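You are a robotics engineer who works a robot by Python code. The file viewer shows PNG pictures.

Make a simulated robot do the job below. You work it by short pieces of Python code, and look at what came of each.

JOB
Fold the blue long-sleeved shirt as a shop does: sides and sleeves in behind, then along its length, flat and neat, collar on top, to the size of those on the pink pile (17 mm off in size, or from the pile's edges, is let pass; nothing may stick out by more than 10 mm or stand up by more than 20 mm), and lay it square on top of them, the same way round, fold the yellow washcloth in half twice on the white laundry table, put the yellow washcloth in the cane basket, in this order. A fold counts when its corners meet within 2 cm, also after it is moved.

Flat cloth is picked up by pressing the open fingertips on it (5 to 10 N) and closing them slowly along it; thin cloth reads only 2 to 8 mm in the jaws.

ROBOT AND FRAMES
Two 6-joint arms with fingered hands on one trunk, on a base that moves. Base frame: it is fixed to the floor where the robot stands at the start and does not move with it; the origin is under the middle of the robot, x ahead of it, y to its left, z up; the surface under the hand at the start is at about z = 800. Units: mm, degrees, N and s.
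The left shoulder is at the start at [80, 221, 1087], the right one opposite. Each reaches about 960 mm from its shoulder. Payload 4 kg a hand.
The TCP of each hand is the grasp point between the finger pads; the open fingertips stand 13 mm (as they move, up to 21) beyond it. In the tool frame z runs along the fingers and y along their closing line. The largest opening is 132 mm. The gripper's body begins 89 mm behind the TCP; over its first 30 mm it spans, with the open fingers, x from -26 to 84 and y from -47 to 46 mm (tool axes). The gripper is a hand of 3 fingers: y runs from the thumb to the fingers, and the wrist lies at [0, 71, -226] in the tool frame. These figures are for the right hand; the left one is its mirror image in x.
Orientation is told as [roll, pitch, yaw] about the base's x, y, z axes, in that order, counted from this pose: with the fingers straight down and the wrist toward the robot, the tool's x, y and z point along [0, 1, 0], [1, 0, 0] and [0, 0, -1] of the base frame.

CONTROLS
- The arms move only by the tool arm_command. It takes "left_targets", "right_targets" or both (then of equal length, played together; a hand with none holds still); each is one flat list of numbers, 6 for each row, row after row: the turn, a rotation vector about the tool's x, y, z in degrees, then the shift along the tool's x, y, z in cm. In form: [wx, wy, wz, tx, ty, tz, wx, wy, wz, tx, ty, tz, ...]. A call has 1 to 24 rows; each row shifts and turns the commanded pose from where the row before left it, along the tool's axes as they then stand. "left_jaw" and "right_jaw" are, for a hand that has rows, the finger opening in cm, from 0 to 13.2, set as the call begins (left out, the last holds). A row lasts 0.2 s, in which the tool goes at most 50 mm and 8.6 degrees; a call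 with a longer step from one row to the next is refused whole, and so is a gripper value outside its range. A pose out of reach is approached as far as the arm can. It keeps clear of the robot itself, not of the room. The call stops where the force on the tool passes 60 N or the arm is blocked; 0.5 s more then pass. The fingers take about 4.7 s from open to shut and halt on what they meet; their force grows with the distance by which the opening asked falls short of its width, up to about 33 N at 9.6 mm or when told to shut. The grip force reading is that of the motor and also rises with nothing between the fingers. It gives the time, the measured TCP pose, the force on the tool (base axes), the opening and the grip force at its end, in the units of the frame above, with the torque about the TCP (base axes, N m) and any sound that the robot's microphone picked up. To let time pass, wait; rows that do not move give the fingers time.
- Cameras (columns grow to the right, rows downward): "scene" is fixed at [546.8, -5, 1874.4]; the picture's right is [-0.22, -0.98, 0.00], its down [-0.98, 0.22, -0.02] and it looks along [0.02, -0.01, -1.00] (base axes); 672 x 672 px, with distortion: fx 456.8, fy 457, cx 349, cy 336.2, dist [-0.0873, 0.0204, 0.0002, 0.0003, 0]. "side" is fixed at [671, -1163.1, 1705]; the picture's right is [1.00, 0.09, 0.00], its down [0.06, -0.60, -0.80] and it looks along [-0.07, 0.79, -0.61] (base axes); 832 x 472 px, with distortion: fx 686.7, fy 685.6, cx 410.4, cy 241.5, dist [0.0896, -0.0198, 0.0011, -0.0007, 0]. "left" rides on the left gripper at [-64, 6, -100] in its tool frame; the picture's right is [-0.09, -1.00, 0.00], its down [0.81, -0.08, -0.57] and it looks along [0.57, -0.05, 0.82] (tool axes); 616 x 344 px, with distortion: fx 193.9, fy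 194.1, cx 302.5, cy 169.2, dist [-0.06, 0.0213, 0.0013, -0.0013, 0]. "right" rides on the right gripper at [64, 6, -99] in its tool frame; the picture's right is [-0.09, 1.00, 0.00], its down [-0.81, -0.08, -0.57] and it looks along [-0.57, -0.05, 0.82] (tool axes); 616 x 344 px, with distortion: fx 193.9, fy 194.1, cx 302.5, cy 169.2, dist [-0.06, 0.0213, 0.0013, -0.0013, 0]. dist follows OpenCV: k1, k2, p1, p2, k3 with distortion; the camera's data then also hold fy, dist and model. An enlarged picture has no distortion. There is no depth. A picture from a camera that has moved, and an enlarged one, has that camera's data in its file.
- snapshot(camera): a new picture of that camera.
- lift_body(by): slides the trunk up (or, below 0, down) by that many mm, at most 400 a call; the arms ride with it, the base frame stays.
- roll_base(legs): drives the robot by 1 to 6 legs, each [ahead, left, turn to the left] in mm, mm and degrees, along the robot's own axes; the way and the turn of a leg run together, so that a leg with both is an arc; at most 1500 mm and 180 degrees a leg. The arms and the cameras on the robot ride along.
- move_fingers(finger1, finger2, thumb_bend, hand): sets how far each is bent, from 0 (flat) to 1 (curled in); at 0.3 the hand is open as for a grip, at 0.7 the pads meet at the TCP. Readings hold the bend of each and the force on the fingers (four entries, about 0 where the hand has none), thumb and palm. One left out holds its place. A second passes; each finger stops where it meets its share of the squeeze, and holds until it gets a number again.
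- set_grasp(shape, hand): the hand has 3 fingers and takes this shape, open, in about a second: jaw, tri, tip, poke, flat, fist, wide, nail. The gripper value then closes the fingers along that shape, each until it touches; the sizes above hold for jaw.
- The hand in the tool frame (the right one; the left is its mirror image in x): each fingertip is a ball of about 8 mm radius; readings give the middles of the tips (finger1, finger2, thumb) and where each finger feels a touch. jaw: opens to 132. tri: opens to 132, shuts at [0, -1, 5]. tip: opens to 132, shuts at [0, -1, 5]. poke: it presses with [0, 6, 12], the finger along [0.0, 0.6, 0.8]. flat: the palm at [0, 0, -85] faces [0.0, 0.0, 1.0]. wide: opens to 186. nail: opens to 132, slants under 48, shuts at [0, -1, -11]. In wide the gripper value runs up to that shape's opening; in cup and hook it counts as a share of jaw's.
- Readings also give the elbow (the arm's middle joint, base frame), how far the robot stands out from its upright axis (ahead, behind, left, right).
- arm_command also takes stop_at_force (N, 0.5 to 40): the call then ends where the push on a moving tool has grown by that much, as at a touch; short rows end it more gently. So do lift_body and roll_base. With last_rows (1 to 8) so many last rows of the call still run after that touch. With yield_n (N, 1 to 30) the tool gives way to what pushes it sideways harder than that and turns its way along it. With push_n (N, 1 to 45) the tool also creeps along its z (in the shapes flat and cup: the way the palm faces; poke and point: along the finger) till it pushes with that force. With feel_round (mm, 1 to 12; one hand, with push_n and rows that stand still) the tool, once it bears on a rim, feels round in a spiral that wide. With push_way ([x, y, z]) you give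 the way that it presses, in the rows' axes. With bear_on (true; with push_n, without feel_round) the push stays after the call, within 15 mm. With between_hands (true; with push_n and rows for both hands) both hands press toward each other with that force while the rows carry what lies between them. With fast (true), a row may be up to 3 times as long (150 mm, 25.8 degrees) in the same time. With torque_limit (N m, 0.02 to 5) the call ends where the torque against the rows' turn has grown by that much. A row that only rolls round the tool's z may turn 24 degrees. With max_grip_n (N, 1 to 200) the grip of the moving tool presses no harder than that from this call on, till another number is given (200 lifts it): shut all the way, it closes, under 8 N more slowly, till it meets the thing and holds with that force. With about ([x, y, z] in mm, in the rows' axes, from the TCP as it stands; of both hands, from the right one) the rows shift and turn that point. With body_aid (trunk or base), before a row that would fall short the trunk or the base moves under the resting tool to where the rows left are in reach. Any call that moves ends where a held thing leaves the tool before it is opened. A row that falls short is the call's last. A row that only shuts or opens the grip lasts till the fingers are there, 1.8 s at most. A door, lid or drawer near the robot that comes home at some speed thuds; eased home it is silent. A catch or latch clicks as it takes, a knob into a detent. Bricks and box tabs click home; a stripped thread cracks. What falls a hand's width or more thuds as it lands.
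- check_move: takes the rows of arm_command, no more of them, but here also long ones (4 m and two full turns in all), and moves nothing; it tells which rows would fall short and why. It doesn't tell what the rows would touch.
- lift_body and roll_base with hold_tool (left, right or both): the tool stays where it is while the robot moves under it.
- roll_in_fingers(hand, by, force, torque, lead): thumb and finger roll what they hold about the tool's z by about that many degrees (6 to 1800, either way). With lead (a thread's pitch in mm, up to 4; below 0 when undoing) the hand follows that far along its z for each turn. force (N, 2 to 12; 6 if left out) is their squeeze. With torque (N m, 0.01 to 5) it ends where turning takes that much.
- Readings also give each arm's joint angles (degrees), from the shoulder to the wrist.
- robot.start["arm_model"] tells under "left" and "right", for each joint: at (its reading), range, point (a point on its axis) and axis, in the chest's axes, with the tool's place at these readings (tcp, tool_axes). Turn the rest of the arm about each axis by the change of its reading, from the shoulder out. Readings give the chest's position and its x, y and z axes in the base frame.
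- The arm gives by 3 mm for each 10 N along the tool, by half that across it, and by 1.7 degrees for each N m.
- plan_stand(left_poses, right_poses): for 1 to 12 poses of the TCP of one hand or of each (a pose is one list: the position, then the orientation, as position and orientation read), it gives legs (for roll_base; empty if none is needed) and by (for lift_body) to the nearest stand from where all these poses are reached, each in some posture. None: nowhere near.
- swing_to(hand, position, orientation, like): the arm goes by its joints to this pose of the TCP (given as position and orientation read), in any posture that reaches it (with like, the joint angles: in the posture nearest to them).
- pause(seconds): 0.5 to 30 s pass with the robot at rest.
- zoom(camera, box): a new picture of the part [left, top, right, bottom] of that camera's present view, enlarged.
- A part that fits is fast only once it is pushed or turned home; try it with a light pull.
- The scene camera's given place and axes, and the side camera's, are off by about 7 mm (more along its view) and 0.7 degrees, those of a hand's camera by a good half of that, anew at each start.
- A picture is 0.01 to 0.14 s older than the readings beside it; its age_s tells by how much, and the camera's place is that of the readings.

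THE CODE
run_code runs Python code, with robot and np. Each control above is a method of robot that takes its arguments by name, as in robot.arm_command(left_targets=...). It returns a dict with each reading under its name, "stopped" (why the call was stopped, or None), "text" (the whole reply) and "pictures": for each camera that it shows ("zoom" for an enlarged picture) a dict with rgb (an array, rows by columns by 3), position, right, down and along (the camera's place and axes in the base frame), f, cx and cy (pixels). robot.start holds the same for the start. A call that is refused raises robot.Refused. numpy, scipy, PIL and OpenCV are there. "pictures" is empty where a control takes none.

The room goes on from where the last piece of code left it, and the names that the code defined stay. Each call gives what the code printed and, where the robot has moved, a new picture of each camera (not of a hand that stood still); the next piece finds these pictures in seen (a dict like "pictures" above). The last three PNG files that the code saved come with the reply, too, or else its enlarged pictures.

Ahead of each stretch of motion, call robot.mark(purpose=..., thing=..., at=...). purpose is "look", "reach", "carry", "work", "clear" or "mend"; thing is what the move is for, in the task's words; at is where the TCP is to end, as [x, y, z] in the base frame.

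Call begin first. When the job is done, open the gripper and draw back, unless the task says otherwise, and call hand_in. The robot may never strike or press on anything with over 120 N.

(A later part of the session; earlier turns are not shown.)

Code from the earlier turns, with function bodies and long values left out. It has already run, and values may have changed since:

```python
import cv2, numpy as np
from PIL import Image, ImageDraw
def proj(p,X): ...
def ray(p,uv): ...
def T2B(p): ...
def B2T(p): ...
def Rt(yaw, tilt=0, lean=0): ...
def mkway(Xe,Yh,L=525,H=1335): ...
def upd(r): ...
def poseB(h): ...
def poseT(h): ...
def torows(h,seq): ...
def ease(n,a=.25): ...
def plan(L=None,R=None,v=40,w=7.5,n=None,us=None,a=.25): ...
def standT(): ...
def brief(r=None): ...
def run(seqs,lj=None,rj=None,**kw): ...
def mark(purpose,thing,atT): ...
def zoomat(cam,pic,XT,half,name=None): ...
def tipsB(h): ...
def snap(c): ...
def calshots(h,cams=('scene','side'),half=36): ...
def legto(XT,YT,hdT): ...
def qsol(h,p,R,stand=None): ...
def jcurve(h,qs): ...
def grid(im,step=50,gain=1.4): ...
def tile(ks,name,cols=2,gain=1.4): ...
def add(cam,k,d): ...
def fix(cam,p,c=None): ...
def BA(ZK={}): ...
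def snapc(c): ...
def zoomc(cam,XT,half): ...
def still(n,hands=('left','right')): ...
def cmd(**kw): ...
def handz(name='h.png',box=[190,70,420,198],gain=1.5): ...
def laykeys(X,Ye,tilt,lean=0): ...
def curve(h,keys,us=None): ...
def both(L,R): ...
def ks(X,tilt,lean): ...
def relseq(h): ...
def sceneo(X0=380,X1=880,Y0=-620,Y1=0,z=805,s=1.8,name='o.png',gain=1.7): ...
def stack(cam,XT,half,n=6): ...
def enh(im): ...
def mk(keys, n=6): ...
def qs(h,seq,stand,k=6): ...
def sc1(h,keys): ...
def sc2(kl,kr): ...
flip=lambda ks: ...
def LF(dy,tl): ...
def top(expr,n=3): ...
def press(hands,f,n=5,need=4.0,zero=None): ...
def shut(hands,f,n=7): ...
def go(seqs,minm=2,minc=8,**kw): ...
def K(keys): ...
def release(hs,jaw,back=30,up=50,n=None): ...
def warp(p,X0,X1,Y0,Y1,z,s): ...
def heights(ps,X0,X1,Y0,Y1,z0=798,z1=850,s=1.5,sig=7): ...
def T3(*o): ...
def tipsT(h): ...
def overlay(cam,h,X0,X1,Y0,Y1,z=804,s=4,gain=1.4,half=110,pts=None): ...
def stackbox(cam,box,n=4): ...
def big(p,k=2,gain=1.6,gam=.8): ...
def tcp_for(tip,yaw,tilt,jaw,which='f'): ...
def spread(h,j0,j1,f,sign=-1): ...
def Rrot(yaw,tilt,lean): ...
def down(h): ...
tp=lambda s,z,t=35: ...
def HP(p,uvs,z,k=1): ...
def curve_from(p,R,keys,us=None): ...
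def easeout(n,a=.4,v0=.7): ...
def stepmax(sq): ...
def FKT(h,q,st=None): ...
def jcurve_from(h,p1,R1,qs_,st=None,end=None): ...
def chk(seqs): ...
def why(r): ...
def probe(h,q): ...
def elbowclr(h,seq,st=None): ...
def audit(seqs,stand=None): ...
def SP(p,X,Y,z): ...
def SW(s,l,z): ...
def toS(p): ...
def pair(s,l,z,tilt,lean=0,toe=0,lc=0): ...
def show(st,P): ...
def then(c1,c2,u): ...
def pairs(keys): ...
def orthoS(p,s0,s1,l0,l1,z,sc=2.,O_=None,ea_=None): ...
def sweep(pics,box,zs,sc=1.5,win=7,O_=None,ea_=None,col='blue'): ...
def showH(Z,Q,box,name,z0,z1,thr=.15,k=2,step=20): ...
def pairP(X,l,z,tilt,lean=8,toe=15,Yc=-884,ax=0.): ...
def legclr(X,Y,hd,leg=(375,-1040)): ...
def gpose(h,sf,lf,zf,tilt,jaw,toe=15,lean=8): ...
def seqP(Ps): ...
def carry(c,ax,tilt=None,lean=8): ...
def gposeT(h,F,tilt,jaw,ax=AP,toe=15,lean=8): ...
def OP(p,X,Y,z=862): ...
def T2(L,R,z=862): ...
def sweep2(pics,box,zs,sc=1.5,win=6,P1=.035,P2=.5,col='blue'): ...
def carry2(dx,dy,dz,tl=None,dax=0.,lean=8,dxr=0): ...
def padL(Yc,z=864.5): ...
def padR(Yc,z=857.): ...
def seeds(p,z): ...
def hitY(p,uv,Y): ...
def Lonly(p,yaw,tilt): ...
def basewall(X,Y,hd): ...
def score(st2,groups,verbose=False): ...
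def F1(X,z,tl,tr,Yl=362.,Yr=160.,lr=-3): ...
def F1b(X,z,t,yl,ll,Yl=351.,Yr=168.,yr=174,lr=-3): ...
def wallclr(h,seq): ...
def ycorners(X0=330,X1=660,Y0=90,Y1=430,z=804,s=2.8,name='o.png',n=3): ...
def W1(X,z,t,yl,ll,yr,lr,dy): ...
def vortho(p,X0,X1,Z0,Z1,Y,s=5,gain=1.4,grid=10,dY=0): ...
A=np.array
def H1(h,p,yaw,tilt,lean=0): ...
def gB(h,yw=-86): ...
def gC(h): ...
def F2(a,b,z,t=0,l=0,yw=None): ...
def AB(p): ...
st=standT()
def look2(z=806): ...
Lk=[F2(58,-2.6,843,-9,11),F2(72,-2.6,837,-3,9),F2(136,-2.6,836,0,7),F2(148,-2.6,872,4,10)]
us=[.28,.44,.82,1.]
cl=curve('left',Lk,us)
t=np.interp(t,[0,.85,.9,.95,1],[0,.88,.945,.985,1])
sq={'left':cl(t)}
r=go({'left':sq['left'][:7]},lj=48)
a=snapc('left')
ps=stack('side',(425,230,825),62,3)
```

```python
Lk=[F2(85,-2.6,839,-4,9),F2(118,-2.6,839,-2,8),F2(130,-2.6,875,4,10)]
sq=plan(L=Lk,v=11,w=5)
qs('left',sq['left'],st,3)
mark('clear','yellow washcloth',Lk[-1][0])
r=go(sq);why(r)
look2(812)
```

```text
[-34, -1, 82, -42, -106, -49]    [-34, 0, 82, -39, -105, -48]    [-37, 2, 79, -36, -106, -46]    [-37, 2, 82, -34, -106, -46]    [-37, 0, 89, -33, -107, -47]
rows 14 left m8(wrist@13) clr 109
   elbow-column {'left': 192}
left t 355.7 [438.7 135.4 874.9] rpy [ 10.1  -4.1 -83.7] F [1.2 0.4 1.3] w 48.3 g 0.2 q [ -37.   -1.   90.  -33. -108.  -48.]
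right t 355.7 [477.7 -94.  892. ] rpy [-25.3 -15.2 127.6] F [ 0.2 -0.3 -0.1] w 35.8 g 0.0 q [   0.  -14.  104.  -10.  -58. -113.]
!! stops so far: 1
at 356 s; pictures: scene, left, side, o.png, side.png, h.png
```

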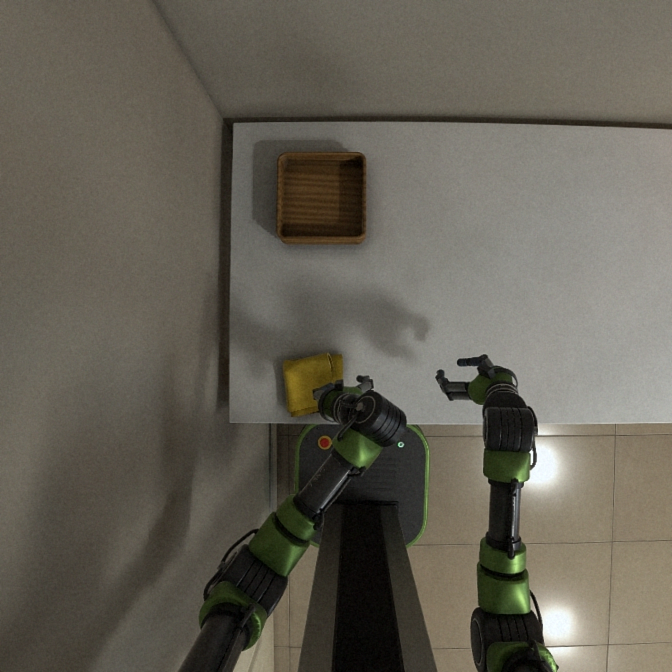

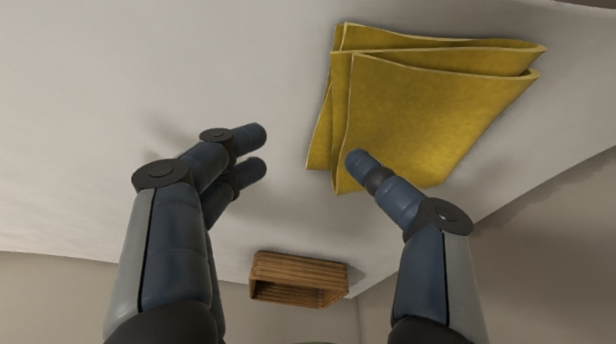

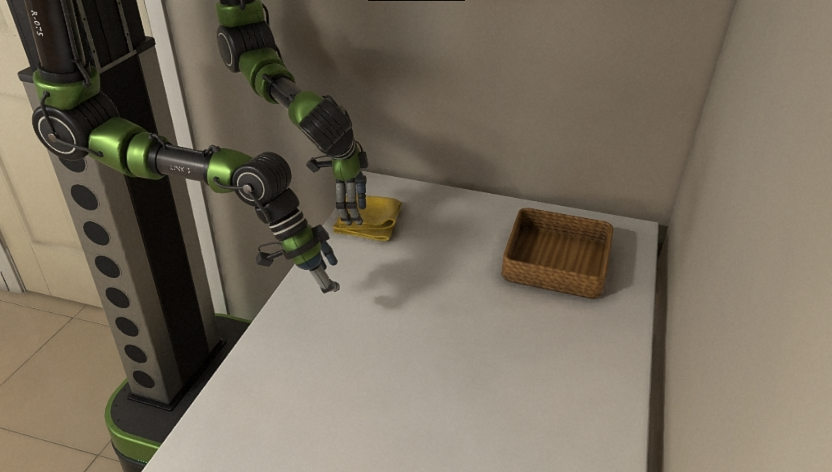

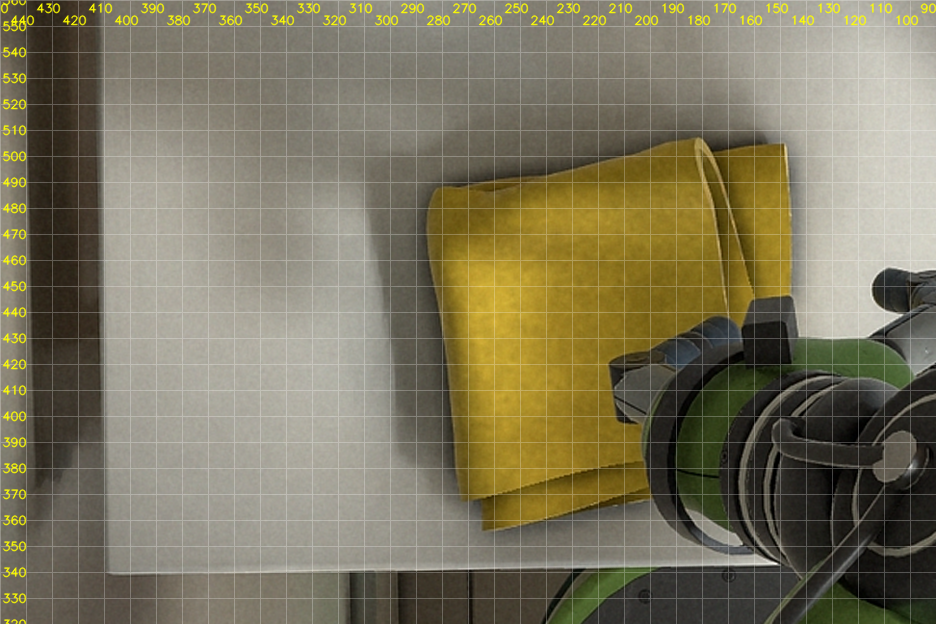

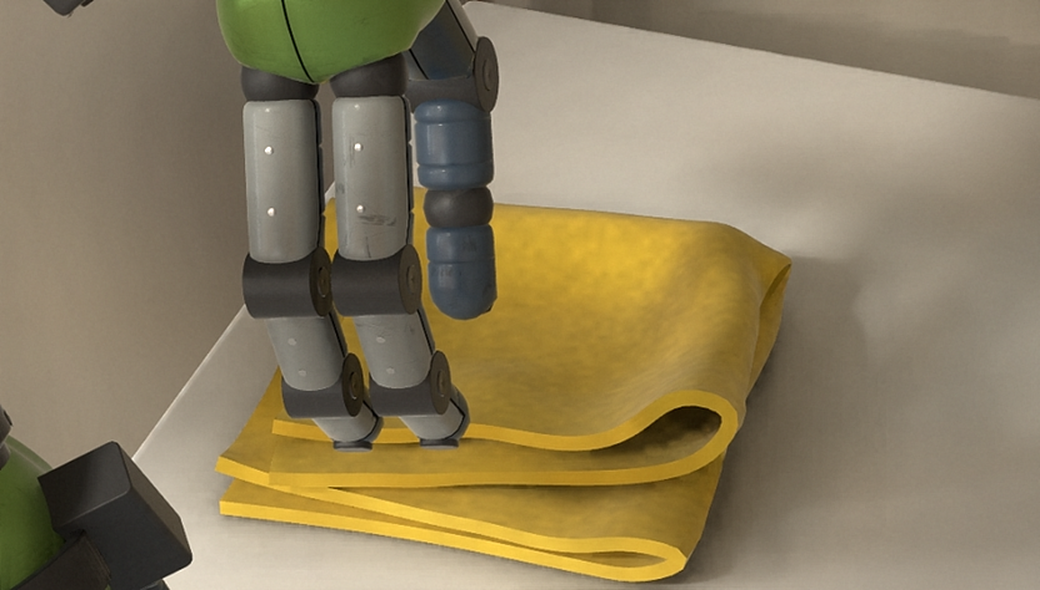

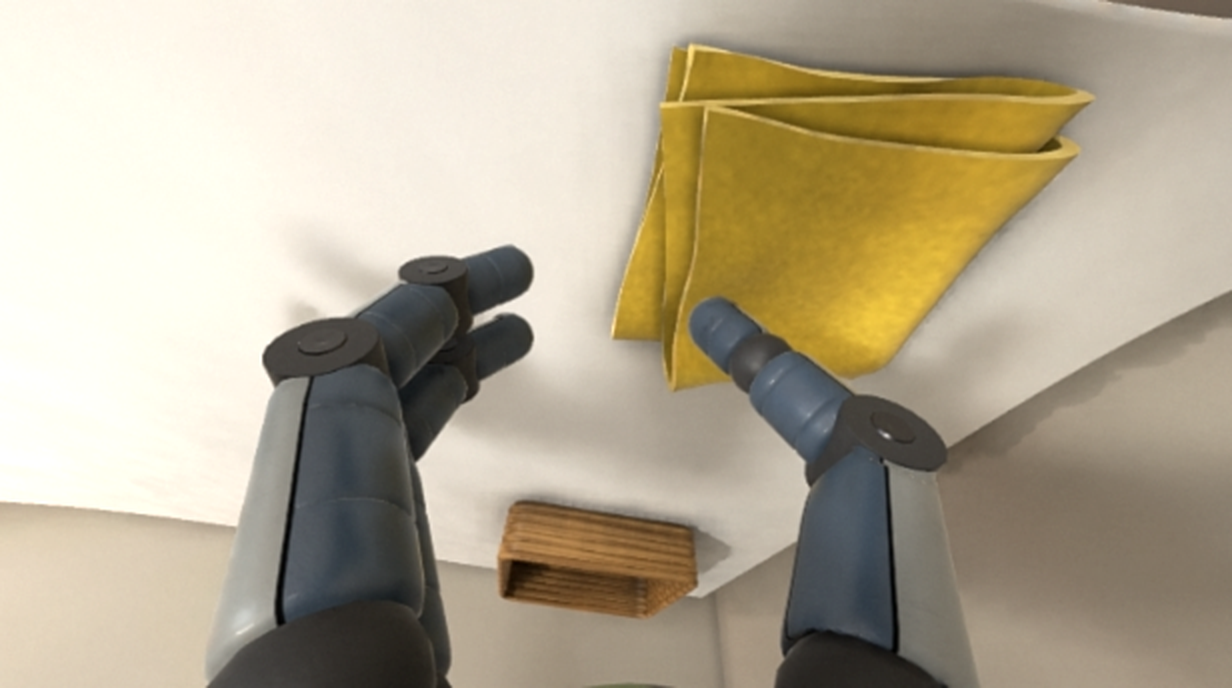

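```python
zs=stack('side',(385,150,815),16,4);zh=stack('left',(385,148,815),45,3)
def sv(p,name,g=1.4): Image.fromarray(np.clip(p['rgb']*g,0,255).astype(np.uint8)).save(name)
sv(zs,'zs.png');sv(zh,'zh.png',1.2);print(zs['rgb'].shape,zh['rgb'].shape)
```

```text
(474, 832, 3) (346, 616, 3)
at 356 s; pictures: zs.png, zh.png
```

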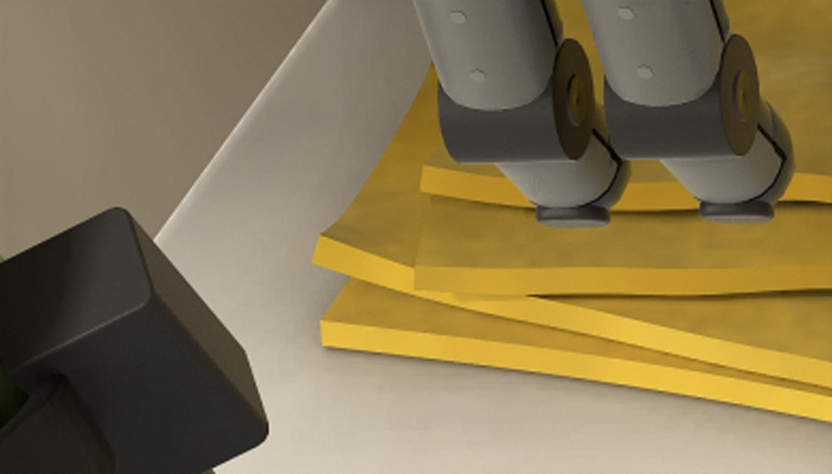

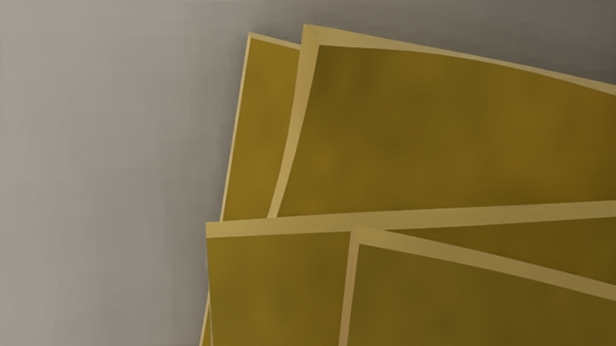

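```python
def sh(p,D=(3.3,-3,0)):
    q=dict(p);q['position']=np.array(p['position'])+T2B(np.array(D,float));return q
cs={'bot':((321,333),(250,34)),'2nd':((316,248),(311,34)),'inner':((415,277),(207,230)),'outer':((422,179),(355,235))}
P4={}
for k,(u1,u2) in cs.items():
    X,e=T3((sh(zs),u1),(zh,u2));P4[k]=X;print(k,X,e,AB(X))
import itertools
for a_,b_ in itertools.combinations(P4,2): print(a_,b_,np.linalg.norm((P4[a_]-P4[b_])[:2]).round(1),np.linalg.norm(P4[a_]-P4[b_]).round(1))
zs2=stack('side',(440,165,820),40,4)
Image.fromarray(vortho(zs2,355,530,785,860,160,s=6)).save('v.png')
```

```text
bot [376.5 140.1 799.9] 0.2 [118.5 -64.4]
2nd [374.1 145.  810.7] 0.2 [113.4 -66.2]
inner [391.7 139.9 813.5] 0.3 [120.4 -49.3]
outer [387.3 153.8 820.1] 0.5 [106.1 -52.2]
bot 2nd 5.5 12.1
bot inner 15.2 20.4
bot outer 17.4 26.7
2nd inner 18.3 18.5
2nd outer 15.9 18.4
inner outer 14.6 16.0
at 356 s; pictures: v.png
```

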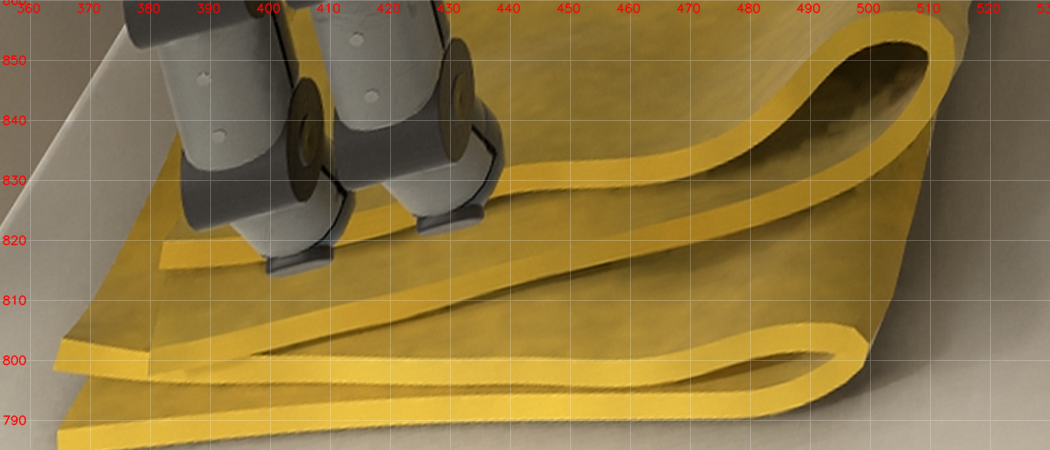

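```python
zs=stack('side',(490,215,825),36,4);zc=stack('scene',(480,215,825),42,4);zr=stack('right',(490,180,825),45,3)
sv(zs,'zs.png',1.6);sv(zc,'zc.png',1.8);sv(zr,'zr.png',1.6);print(B2T(zr['position']).round(),zr['rgb'].shape,zc['rgb'].shape)
```

```text
[ 399. -166.  959.] (346, 616, 3) (672, 672, 3)
at 356 s; pictures: zs.png, zc.png, zr.png
```

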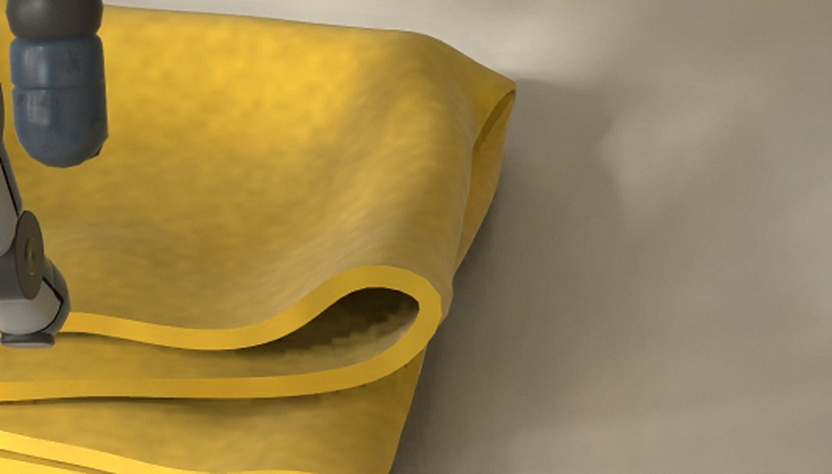

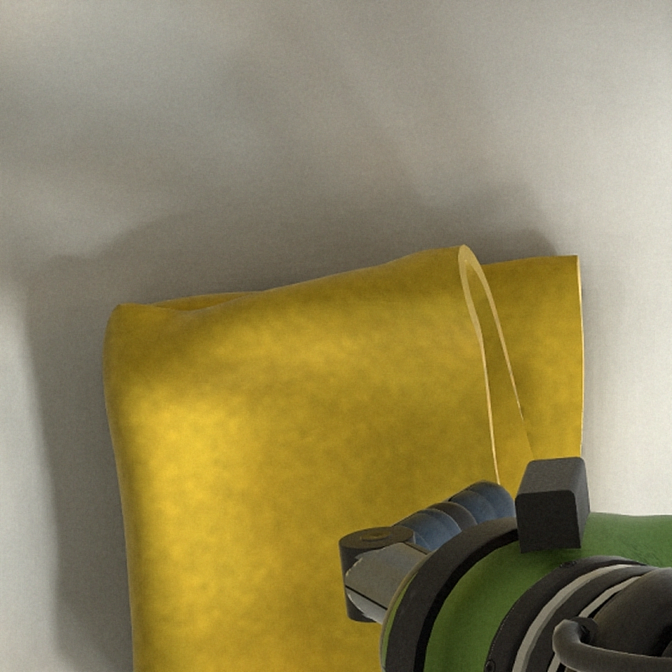

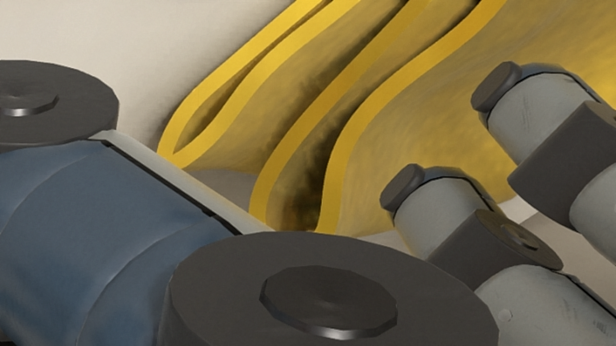

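```python
def oncurve(ps,uv,pc,poly):
    poly=np.array(poly,float);tt=np.linspace(0,1,30)[:,None];C=np.vstack([a+(b-a)*tt for a,b in zip(poly[:-1],poly[1:])])
    d=ray(ps,[uv])[0];zz=np.linspace(795,870,400);X=ps['position']+d*((zz-ps['position'][2])/d[2])[:,None]
    e=np.linalg.norm(proj(pc,X)[:,None]-C[None],axis=-1).min(1);i=e.argmin();return (B2T(X[i])+[3.3,-3,0]).round(1),e[i].round(1)
up=[(464,247),(460,255),(461,275),(470,315),(482,355),(488,400),(495,470)];lo=[(464,247),(478,265),(492,305),(510,375),(528,440)]
for uv in[(441,305),(420,275),(380,266),(340,272),(300,298),(260,322),(215,330),(100,315)]: print('up',uv,*oncurve(zs,uv,zc,up))
for uv in[(430,340),(400,370),(360,388),(300,397),(200,397)]: print('lo',uv,*oncurve(zs,uv,zc,lo))
print('kink',T3((zs,(515,88)),(zc,(118,305))))
ridge=[(460,275),(400,290),(330,310),(250,335),(180,365),(120,380)]
far=[(463,247),(420,253),(330,275),(260,290),(160,310)]
for uv in[(455,270),(465,220),(472,170)]: print('far',uv,*oncurve(zs,uv,zc,far))
```

```text
up (441, 305) [510.5 176.7 836.7] 0.9
up (420, 275) [506.1 177.1 842.4] 0.4
up (380, 266) [498.5 175.9 843.5] 0.7
up (340, 272) [491.  174.2 841.4] 0.7
up (300, 298) [483.5 172.3 834.8] 0.3
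up (260, 322) [475.9 170.7 828.5] 0.4
up (215, 330) [467.1 169.5 825.3] 0.4
up (100, 315) [444.6 166.4 825.5] 6.1
lo (430, 340) [508.5 175.9 828.6] 0.4
lo (400, 370) [503.5 172.8 822.4] 0.2
lo (360, 388) [496.3 170.3 818.1] 0.3
lo (300, 397) [485.2 167.1 815.5] 0.9
lo (200, 397) [466.7 161.9 814.5] 1.0
kink (array([487.5, 280.3, 818.5]), np.float64(0.3))
far (455, 270) [506.2 196.6 830.7] 0.2
far (465, 220) [500.2 219.5 826. ] 0.3
far (472, 170) [497.6 230.9 830. ] 0.3
at 356 s; pictures: none, as the robot has not moved
```

```python
G=A([496.,197.,837.])
Lk=[(A([470,170,878.]),Rt(232,7,6)),(G+[0,0,26],Rt(193,10,0)),(G+[0,0,14],Rt(190,10,0))]
sq=plan(L=Lk,v=30,w=7.8)
audit(sq);qs('left',sq['left'],st,3);print(qsol('left',G+[-9,-32,3],Rt(182,10,0),st).round())
mark('mend','yellow washcloth',G)
r=go(sq,lj=34);why(r);print(tipsT('left').round(1))
ps=stack('side',(490,205,835),36,3);sv(ps,'side.png',1.6)
a=snapc('left');Image.fromarray(np.clip(a['rgb']*1.3,0,255).astype(np.uint8)).resize((1232,688),Image.LANCZOS).save('h.png')
pw=ycorners(340,560,110,310,z=825,s=3.6,name='o.png')
```

```text
rows 16 left m8(wrist@0) clr 116
   elbow-column {'left': 186}
    [-36, -1, 90, -33, -107, -49]    [-33, -2, 92, -35, -99, -64]    [-28, -4, 94, -34, -84, -88]    [-22, -3, 94, -28, -73, -114]    [-17, -1, 90, -19, -65, -139]    [-17, 0, 86, -15, -60, -148]
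[ -21.    0.   84.  -14.  -57. -152.]
rows 16 left m8(wrist@0) clr 116
   elbow-column {'left': 186}
left t 359.3 [496.8 197.3 851.1] rpy [   0.   -10.  -170.1] F [-1.1 -0.3  1.2] w 33.3 g 0.0 q [ -17.   -0.   87.  -15.  -60. -148.]
right t 359.3 [477.7 -93.9 892.1] rpy [-25.3 -15.2 127.6] F [ 0.1 -0.1  0. ] w 35.8 g 0.0 q [   0.  -14.  104.  -10.  -58. -113.]
!! stops so far: 1
[[470.6 204.  850.1]
 [474.4 180.8 850.5]
 [521.  201.3 842.9]]
at 359 s; pictures: scene, left, side, side.png, h.png, o.png
```

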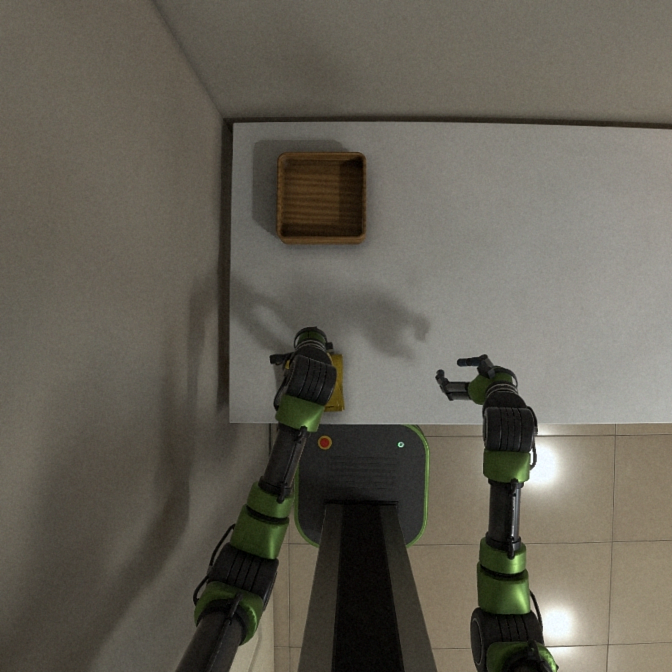

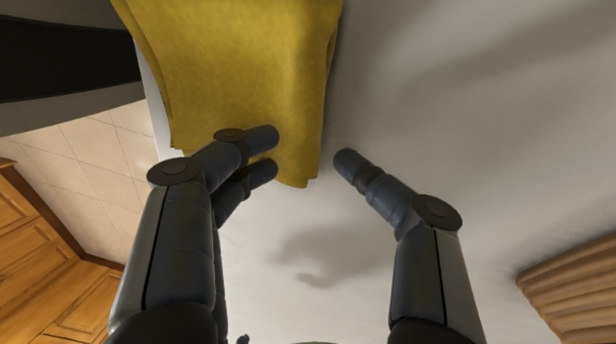

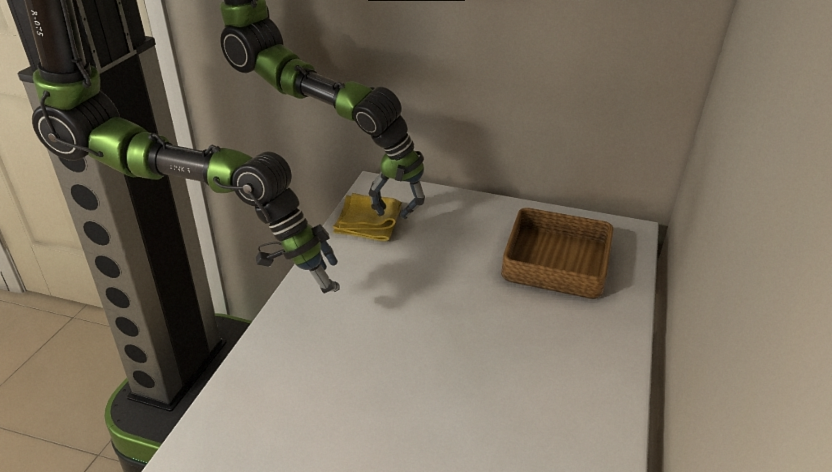

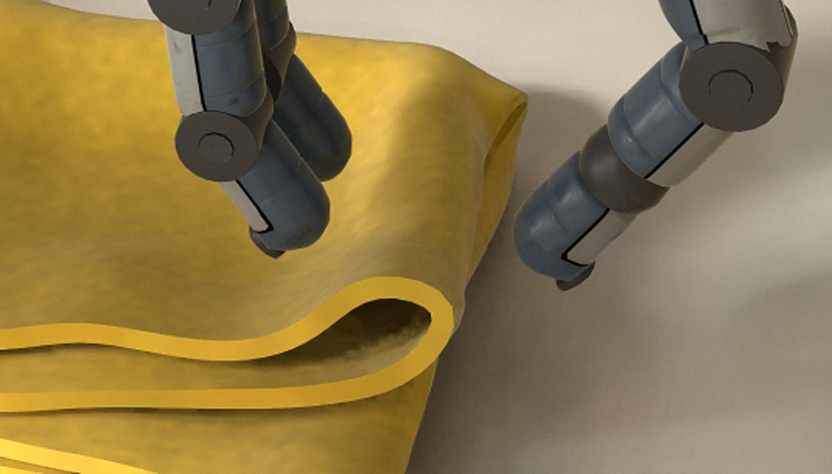

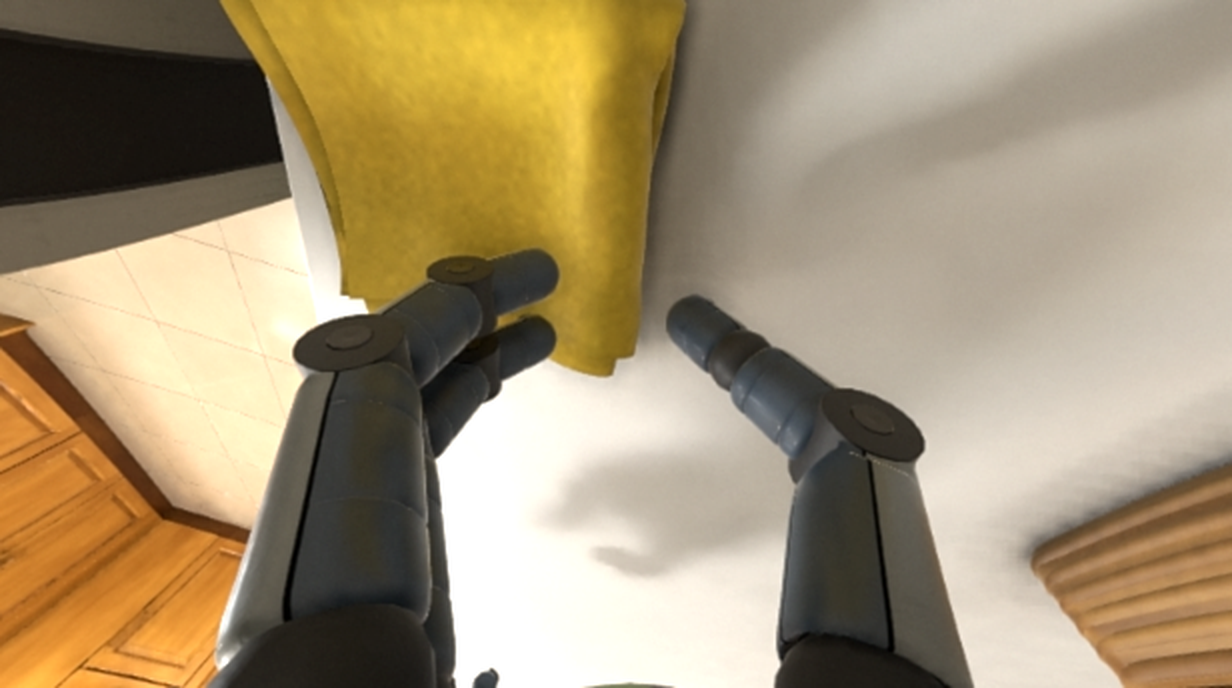

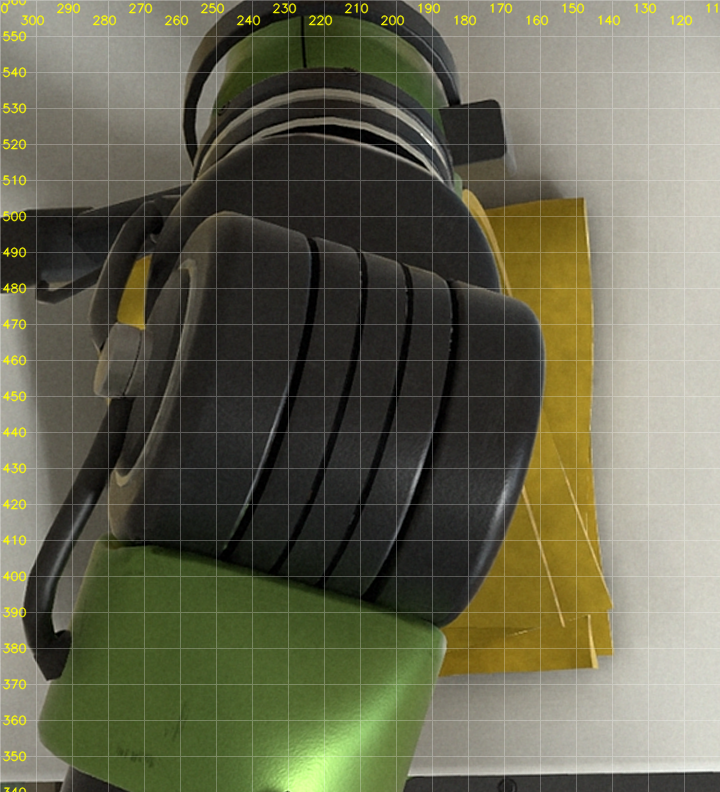

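```python
G=A([496.,197.,835.5])
sq=plan(L=[(G,Rt(190,10,0))],n=2);sq={'left':sq['left']+[sq['left'][-1]]*6}
r=go(sq,lj=0,max_grip_n=10);why(r);print(tipsT('left').round(1))
ps=stack('side',(460,195,825),50,3);sv(ps,'side.png',1.6)
a=snapc('left');Image.fromarray(np.clip(a['rgb']*1.3,0,255).astype(np.uint8)).resize((1232,688),Image.LANCZOS).save('h.png')
```

```text
rows 8 left m55(sing@1) clr 235
   elbow-column {'left': 206}
left t 361.2 [496.1 196.8 835.6] rpy [   0.  -10. -170.] F [-1.  -0.9  1.6] w 0.0 g 10.2 q [ -17.    0.   84.  -16.  -58. -147.]
right t 361.2 [477.8 -93.9 892.1] rpy [-25.3 -15.2 127.6] F [ 0.1 -0.1 -0.2] w 35.8 g 0.0 q [   0.  -14.  104.  -10.  -58. -113.]
!! stops so far: 1
[[486.8 207.4 829.9]
 [490.9 184.2 830.5]
 [504.9 198.6 829. ]]
at 361 s; pictures: scene, left, side, side.png, h.png
```

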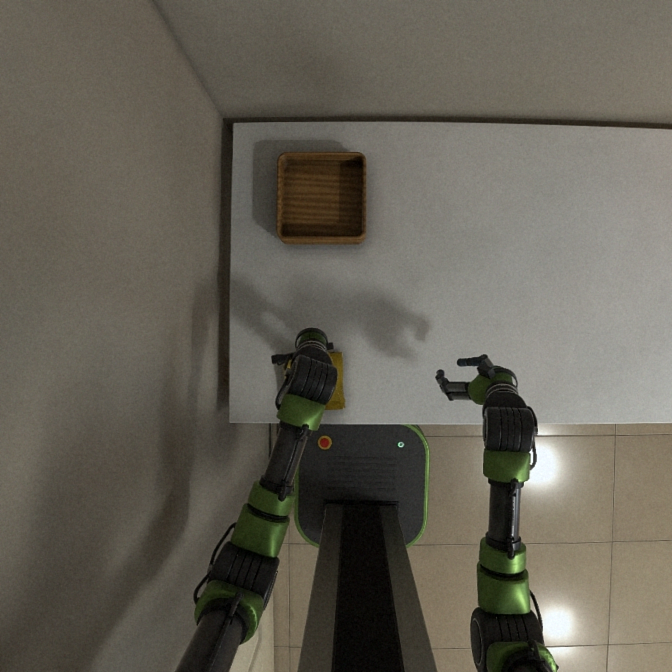

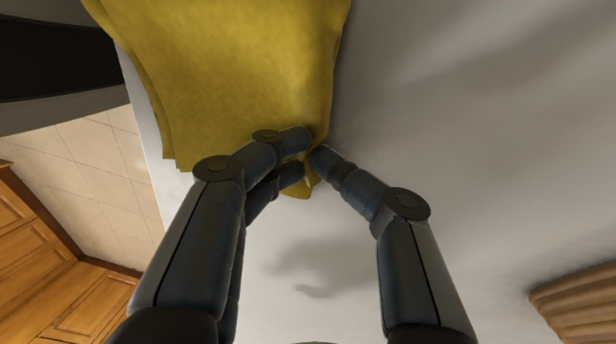

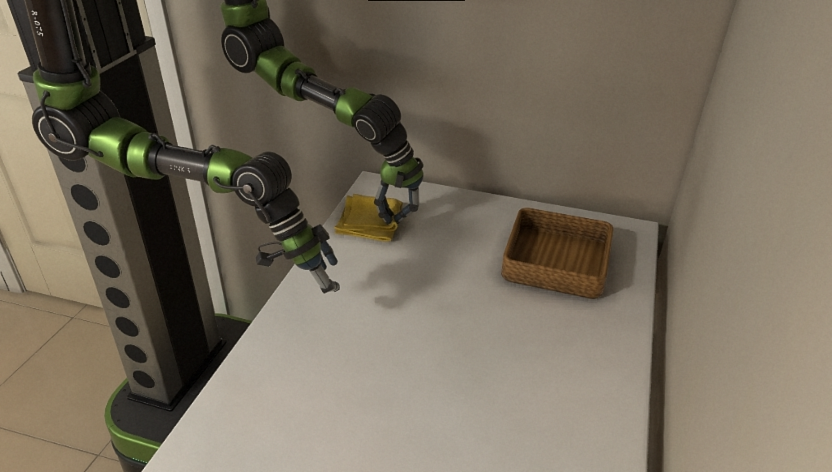

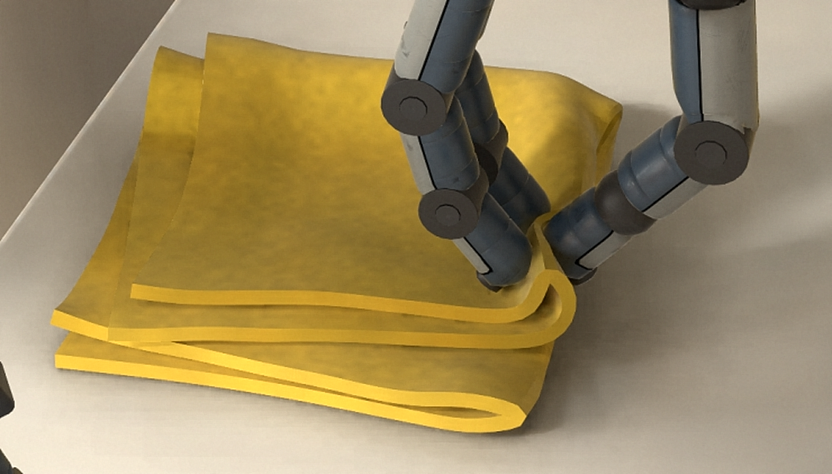

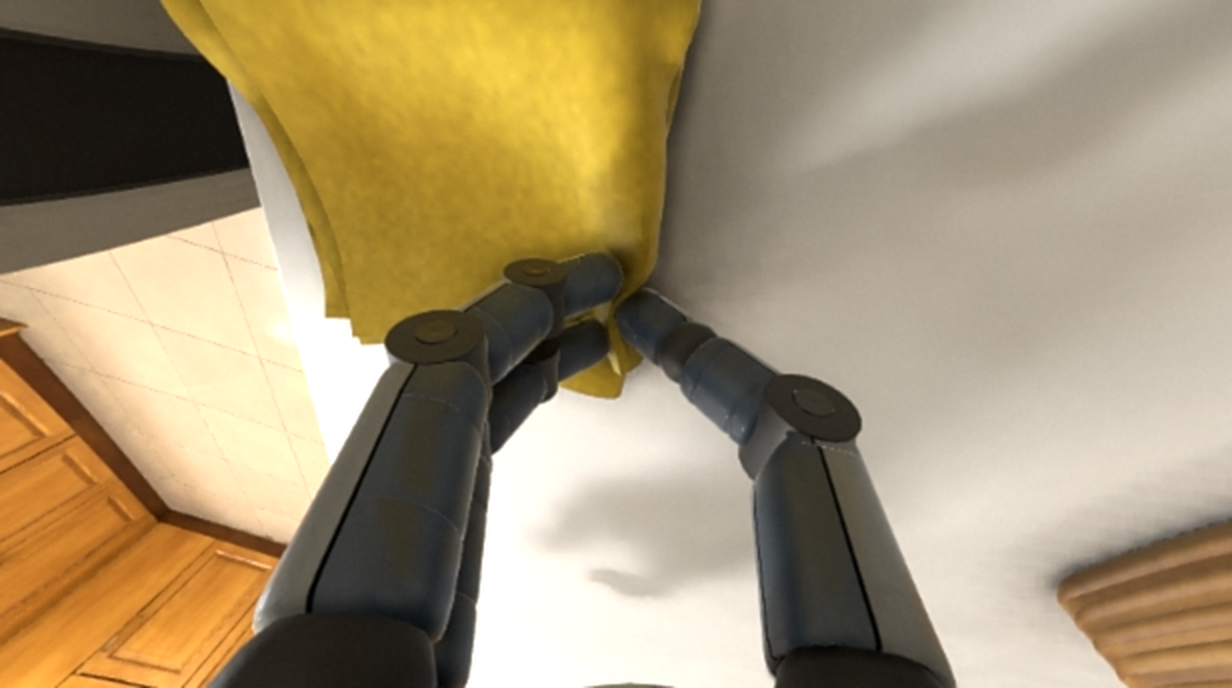

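```python
def look3(X0=340,X1=560,Y0=80,Y1=310):
    global pw,ps
    pw=ycorners(X0,X1,Y0,Y1,z=812,s=3.6,name='o.png')
    ps=stack('side',((X0+X1)/2,(Y0+Y1)/2-10,820),52,3);Image.fromarray(np.clip(ps['rgb']*1.6,0,255).astype(np.uint8)).resize((1040,592),Image.LANCZOS).save('side.png')
    a=snapc('left');Image.fromarray(np.clip(a['rgb']*1.3,0,255).astype(np.uint8)).resize((924,516),Image.LANCZOS).save('h.png')
sq=plan(L=[(G+[-1,-2,8],Rt(189,9,0)),(G+[-9,-24,12],Rt(183,6,0))],v=6)
r=go(sq);why(r)
look3()
```

```text
rows 9 left m52(sing@8) clr 207
   elbow-column {'left': 193}
left t 363.4 [486.6 173.2 847.5] rpy [   0.1   -6.  -176.9] F [-0.6 -0.4  1.3] w 0.0 g 10.1 q [ -21.   -3.   89.  -16.  -56. -149.]
right t 363.4 [477.8 -93.9 892. ] rpy [-25.3 -15.2 127.6] F [ 0.2 -0.1  0. ] w 35.8 g 0.0 q [   0.  -14.  104.  -10.  -58. -113.]
!! stops so far: 1
at 363 s; pictures: scene, left, side, o.png, side.png, h.png
```

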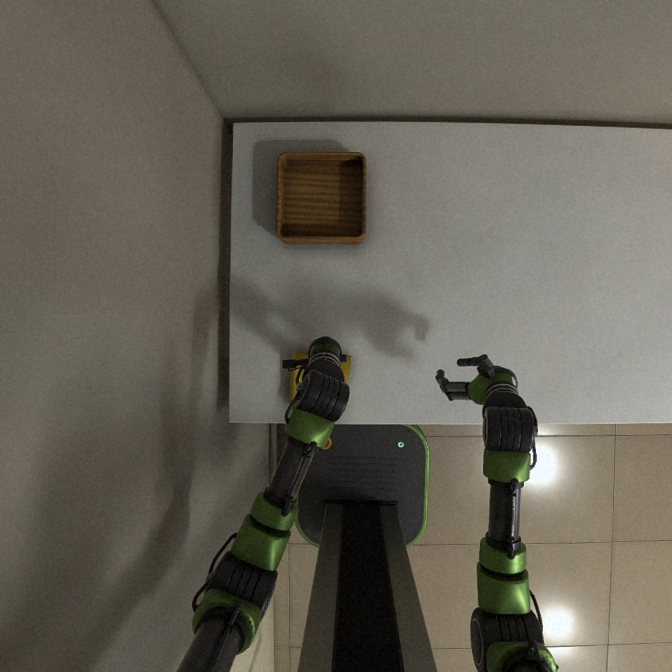

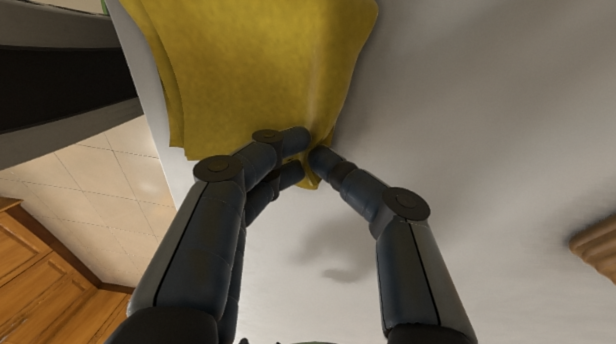

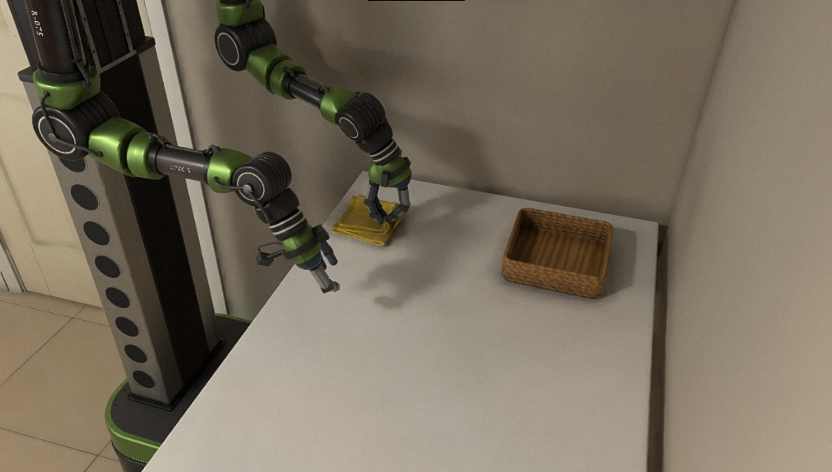

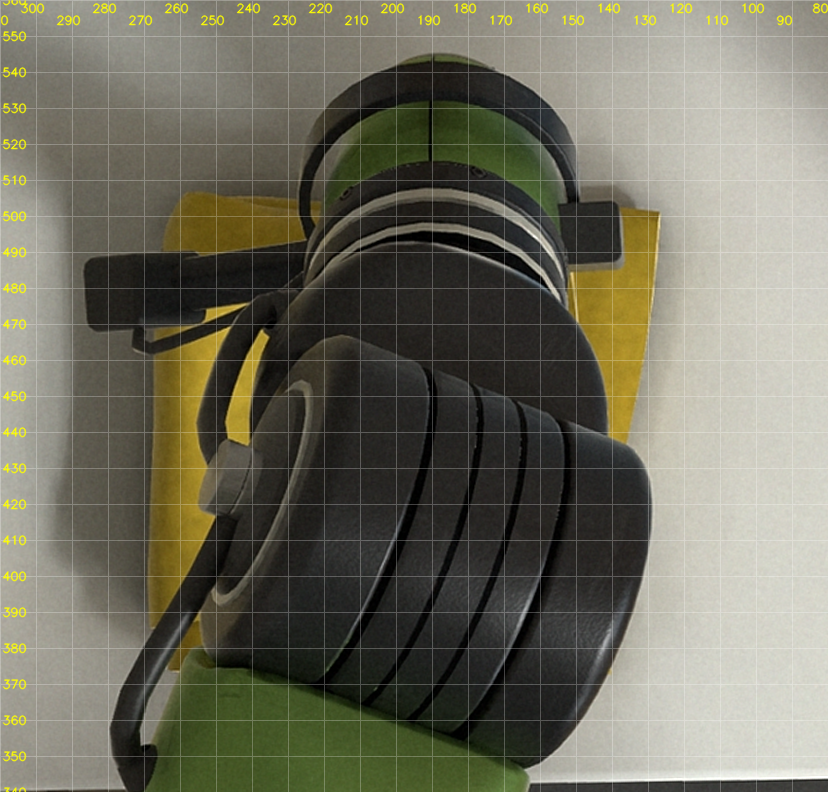

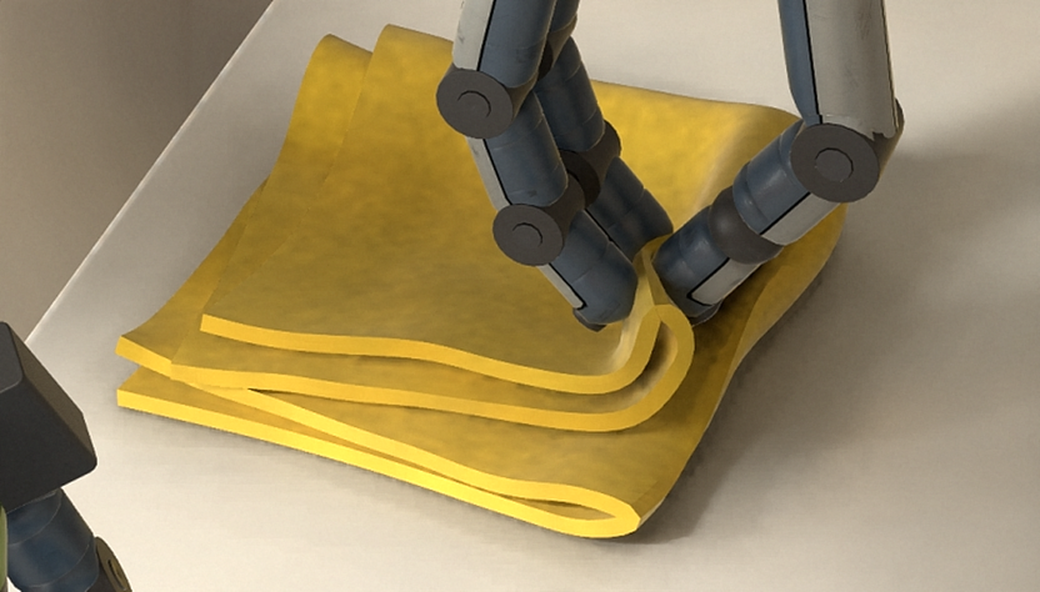

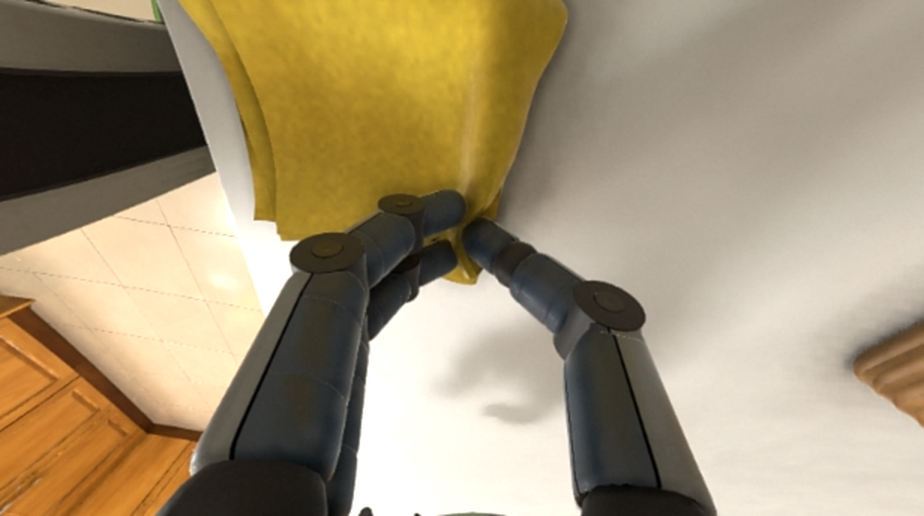

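```python
def handpts(h,p,R,w):
    # spheres along thumb and fingers (tool frame), mirrored for left
    o=w/2;k=43+o*0.47
    th=[(0,-9-o,4,9),(0,-(9+o+k)/2,-14,10),(0,-k,-36,12),(0,-(k+35)/2,-62,13)]
    fi=[(s*12,y,z,r_) for s in(1,-1) for y,z,r_ in((8+o,5,9),((8+o+k)/2,-14,10),(k,-36,12),((k+35)/2,-62,13))]
    body=[(0,0,-115,48),((-70 if h=='left' else 70),6,-100,22),(0,10,-170,46),(0,71,-226,54)]
    Q=np.array(th+fi+body,float);return p+Q[:,:3]@R.T,Q[:,3]
def hclr(PL,wl,PR,wr):
    a,ra=handpts('left',*PL,wl);b,rb=handpts('right',*PR,wr);d=np.linalg.norm(a[:,None]-b[None],axis=-1)-ra[:,None]-rb[None];i=np.unravel_index(d.argmin(),d.shape);return round(d.min(),1),tuple(int(x) for x in i)
def pinpose(T,yaw,tilt,lean,w):
    R=Rt(yaw,tilt,lean);return (np.array(T,float)-R@np.array([0,-9-w/2,4.]),R)
for yaw,tilt,lean,w in((195,14,-30,60),(200,18,-30,36),(195,20,-35,36),(205,20,-30,36),(190,22,-35,36)):
    PR=pinpose([492,129,816],yaw,tilt,lean,w);b,rb=handpts('right',*PR,w)
    print(yaw,tilt,lean,w,PR[0].round(),'low',(b[:,2]-rb).round()[[0,1,4,8,13]],'f',b[4].round(),b[8].round())
    for PL in(poseT('left'),(A([483,146,860.]),Rt(180,6,18)),(A([483,140,860.]),Rt(180,6,18))):
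        print('   ',hclr(PL,0,PR,w),end=' ');show(st,{'left':PL,'right':PR})
zb=stack('side',(490,130,815),18,4);sv(zb,'zb.png',1.5)
print(HP(pw,[proj(pw,T2B([501.5,126.5,812]))[0]],814))
```

```text
195 14 -30 60 [457. 117. 829.] low [807. 819. 819. 831. 858.] f [421. 100. 828.] [418. 121. 840.]
    (np.float64(16.0), (12, 12)) [[-21, -2, 88, -17, -55, -149], [-22, 4, 73, 26, -48, -172]] m45 clr8 elb [193, 221]
    (np.float64(18.0), (0, 1)) [[-15, -5, 91, 6, -49, -160], [-22, 4, 73, 26, -48, -172]] m45 clr0 elb [183, 221]
    (np.float64(14.9), (0, 1)) [[-16, -5, 91, 5, -49, -159], [-22, 4, 73, 26, -48, -172]] m45 clr-5 elb [184, 221]
200 18 -30 36 [470. 119. 828.] low [807. 817. 817. 828. 857.] f [446. 102. 826.] [442. 123. 837.]
    (np.float64(12.2), (12, 12)) [[-21, -2, 88, -17, -55, -149], [-21, 10, 65, 29, -53, -178]] m38 clr3 elb [193, 252]
    (np.float64(19.8), (0, 1)) [[-15, -5, 91, 6, -49, -160], [-21, 10, 65, 29, -53, -178]] m38 clr-3 elb [183, 252]
    (np.float64(17.1), (12, 12)) [[-16, -5, 91, 5, -49, -159], [-21, 10, 65, 29, -53, -178]] m38 clr-8 elb [184, 252]
195 20 -35 36 [469. 121. 828.] low [807. 816. 818. 831. 848.] f [444. 106. 827.] [443. 127. 840.]
    (np.float64(23.3), (12, 12)) [[-21, -2, 88, -17, -55, -149], [-19, 10, 65, 32, -52, -174]] m37 clr7 elb [193, 251]
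    (np.float64(17.7), (5, 9)) [[-15, -5, 91, 6, -49, -160], [-19, 10, 65, 32, -52, -174]] m37 clr1 elb [183, 251]
    (np.float64(14.1), (5, 9)) [[-16, -5, 91, 5, -49, -159], [-19, 10, 65, 32, -52, -174]] m37 clr-4 elb [184, 251]
205 20 -30 36 [471. 117. 828.] low [807. 816. 819. 830. 857.] f [449.  98. 828.] [444. 119. 839.]
    (np.float64(10.4), (12, 12)) [[-21, -2, 88, -17, -55, -149], [-20, 13, 61, 30, -56, 178]] m33 clr2 elb [193, 269]
    (np.float64(19.6), (0, 1)) [[-15, -5, 91, 6, -49, -160], [-20, 13, 61, 30, -56, 178]] m33 clr-4 elb [183, 269]
    (np.float64(15.6), (12, 12)) [[-16, -5, 91, 5, -49, -159], [-20, 13, 61, 30, -56, 178]] m33 clr-9 elb [184, 269]
190 22 -35 36 [469. 123. 829.] low [807. 815. 820. 832. 848.] f [442. 111. 829.] [444. 131. 841.]
    (np.float64(22.5), (5, 8)) [[-21, -2, 88, -17, -55, -149], [-19, 9, 66, 29, -51, -166]] m39 clr6 elb [193, 247]
    (np.float64(13.4), (5, 9)) [[-15, -5, 91, 6, -49, -160], [-19, 9, 66, 29, -51, -166]] m39 clr-0 elb [183, 247]
    (np.float64(10.3), (5, 9)) [[-16, -5, 91, 5, -49, -159], [-19, 9, 66, 29, -51, -166]] m39 clr-5 elb [184, 247]
[[501.6 126.5 814. ]]
at 363 s; pictures: zb.png
```

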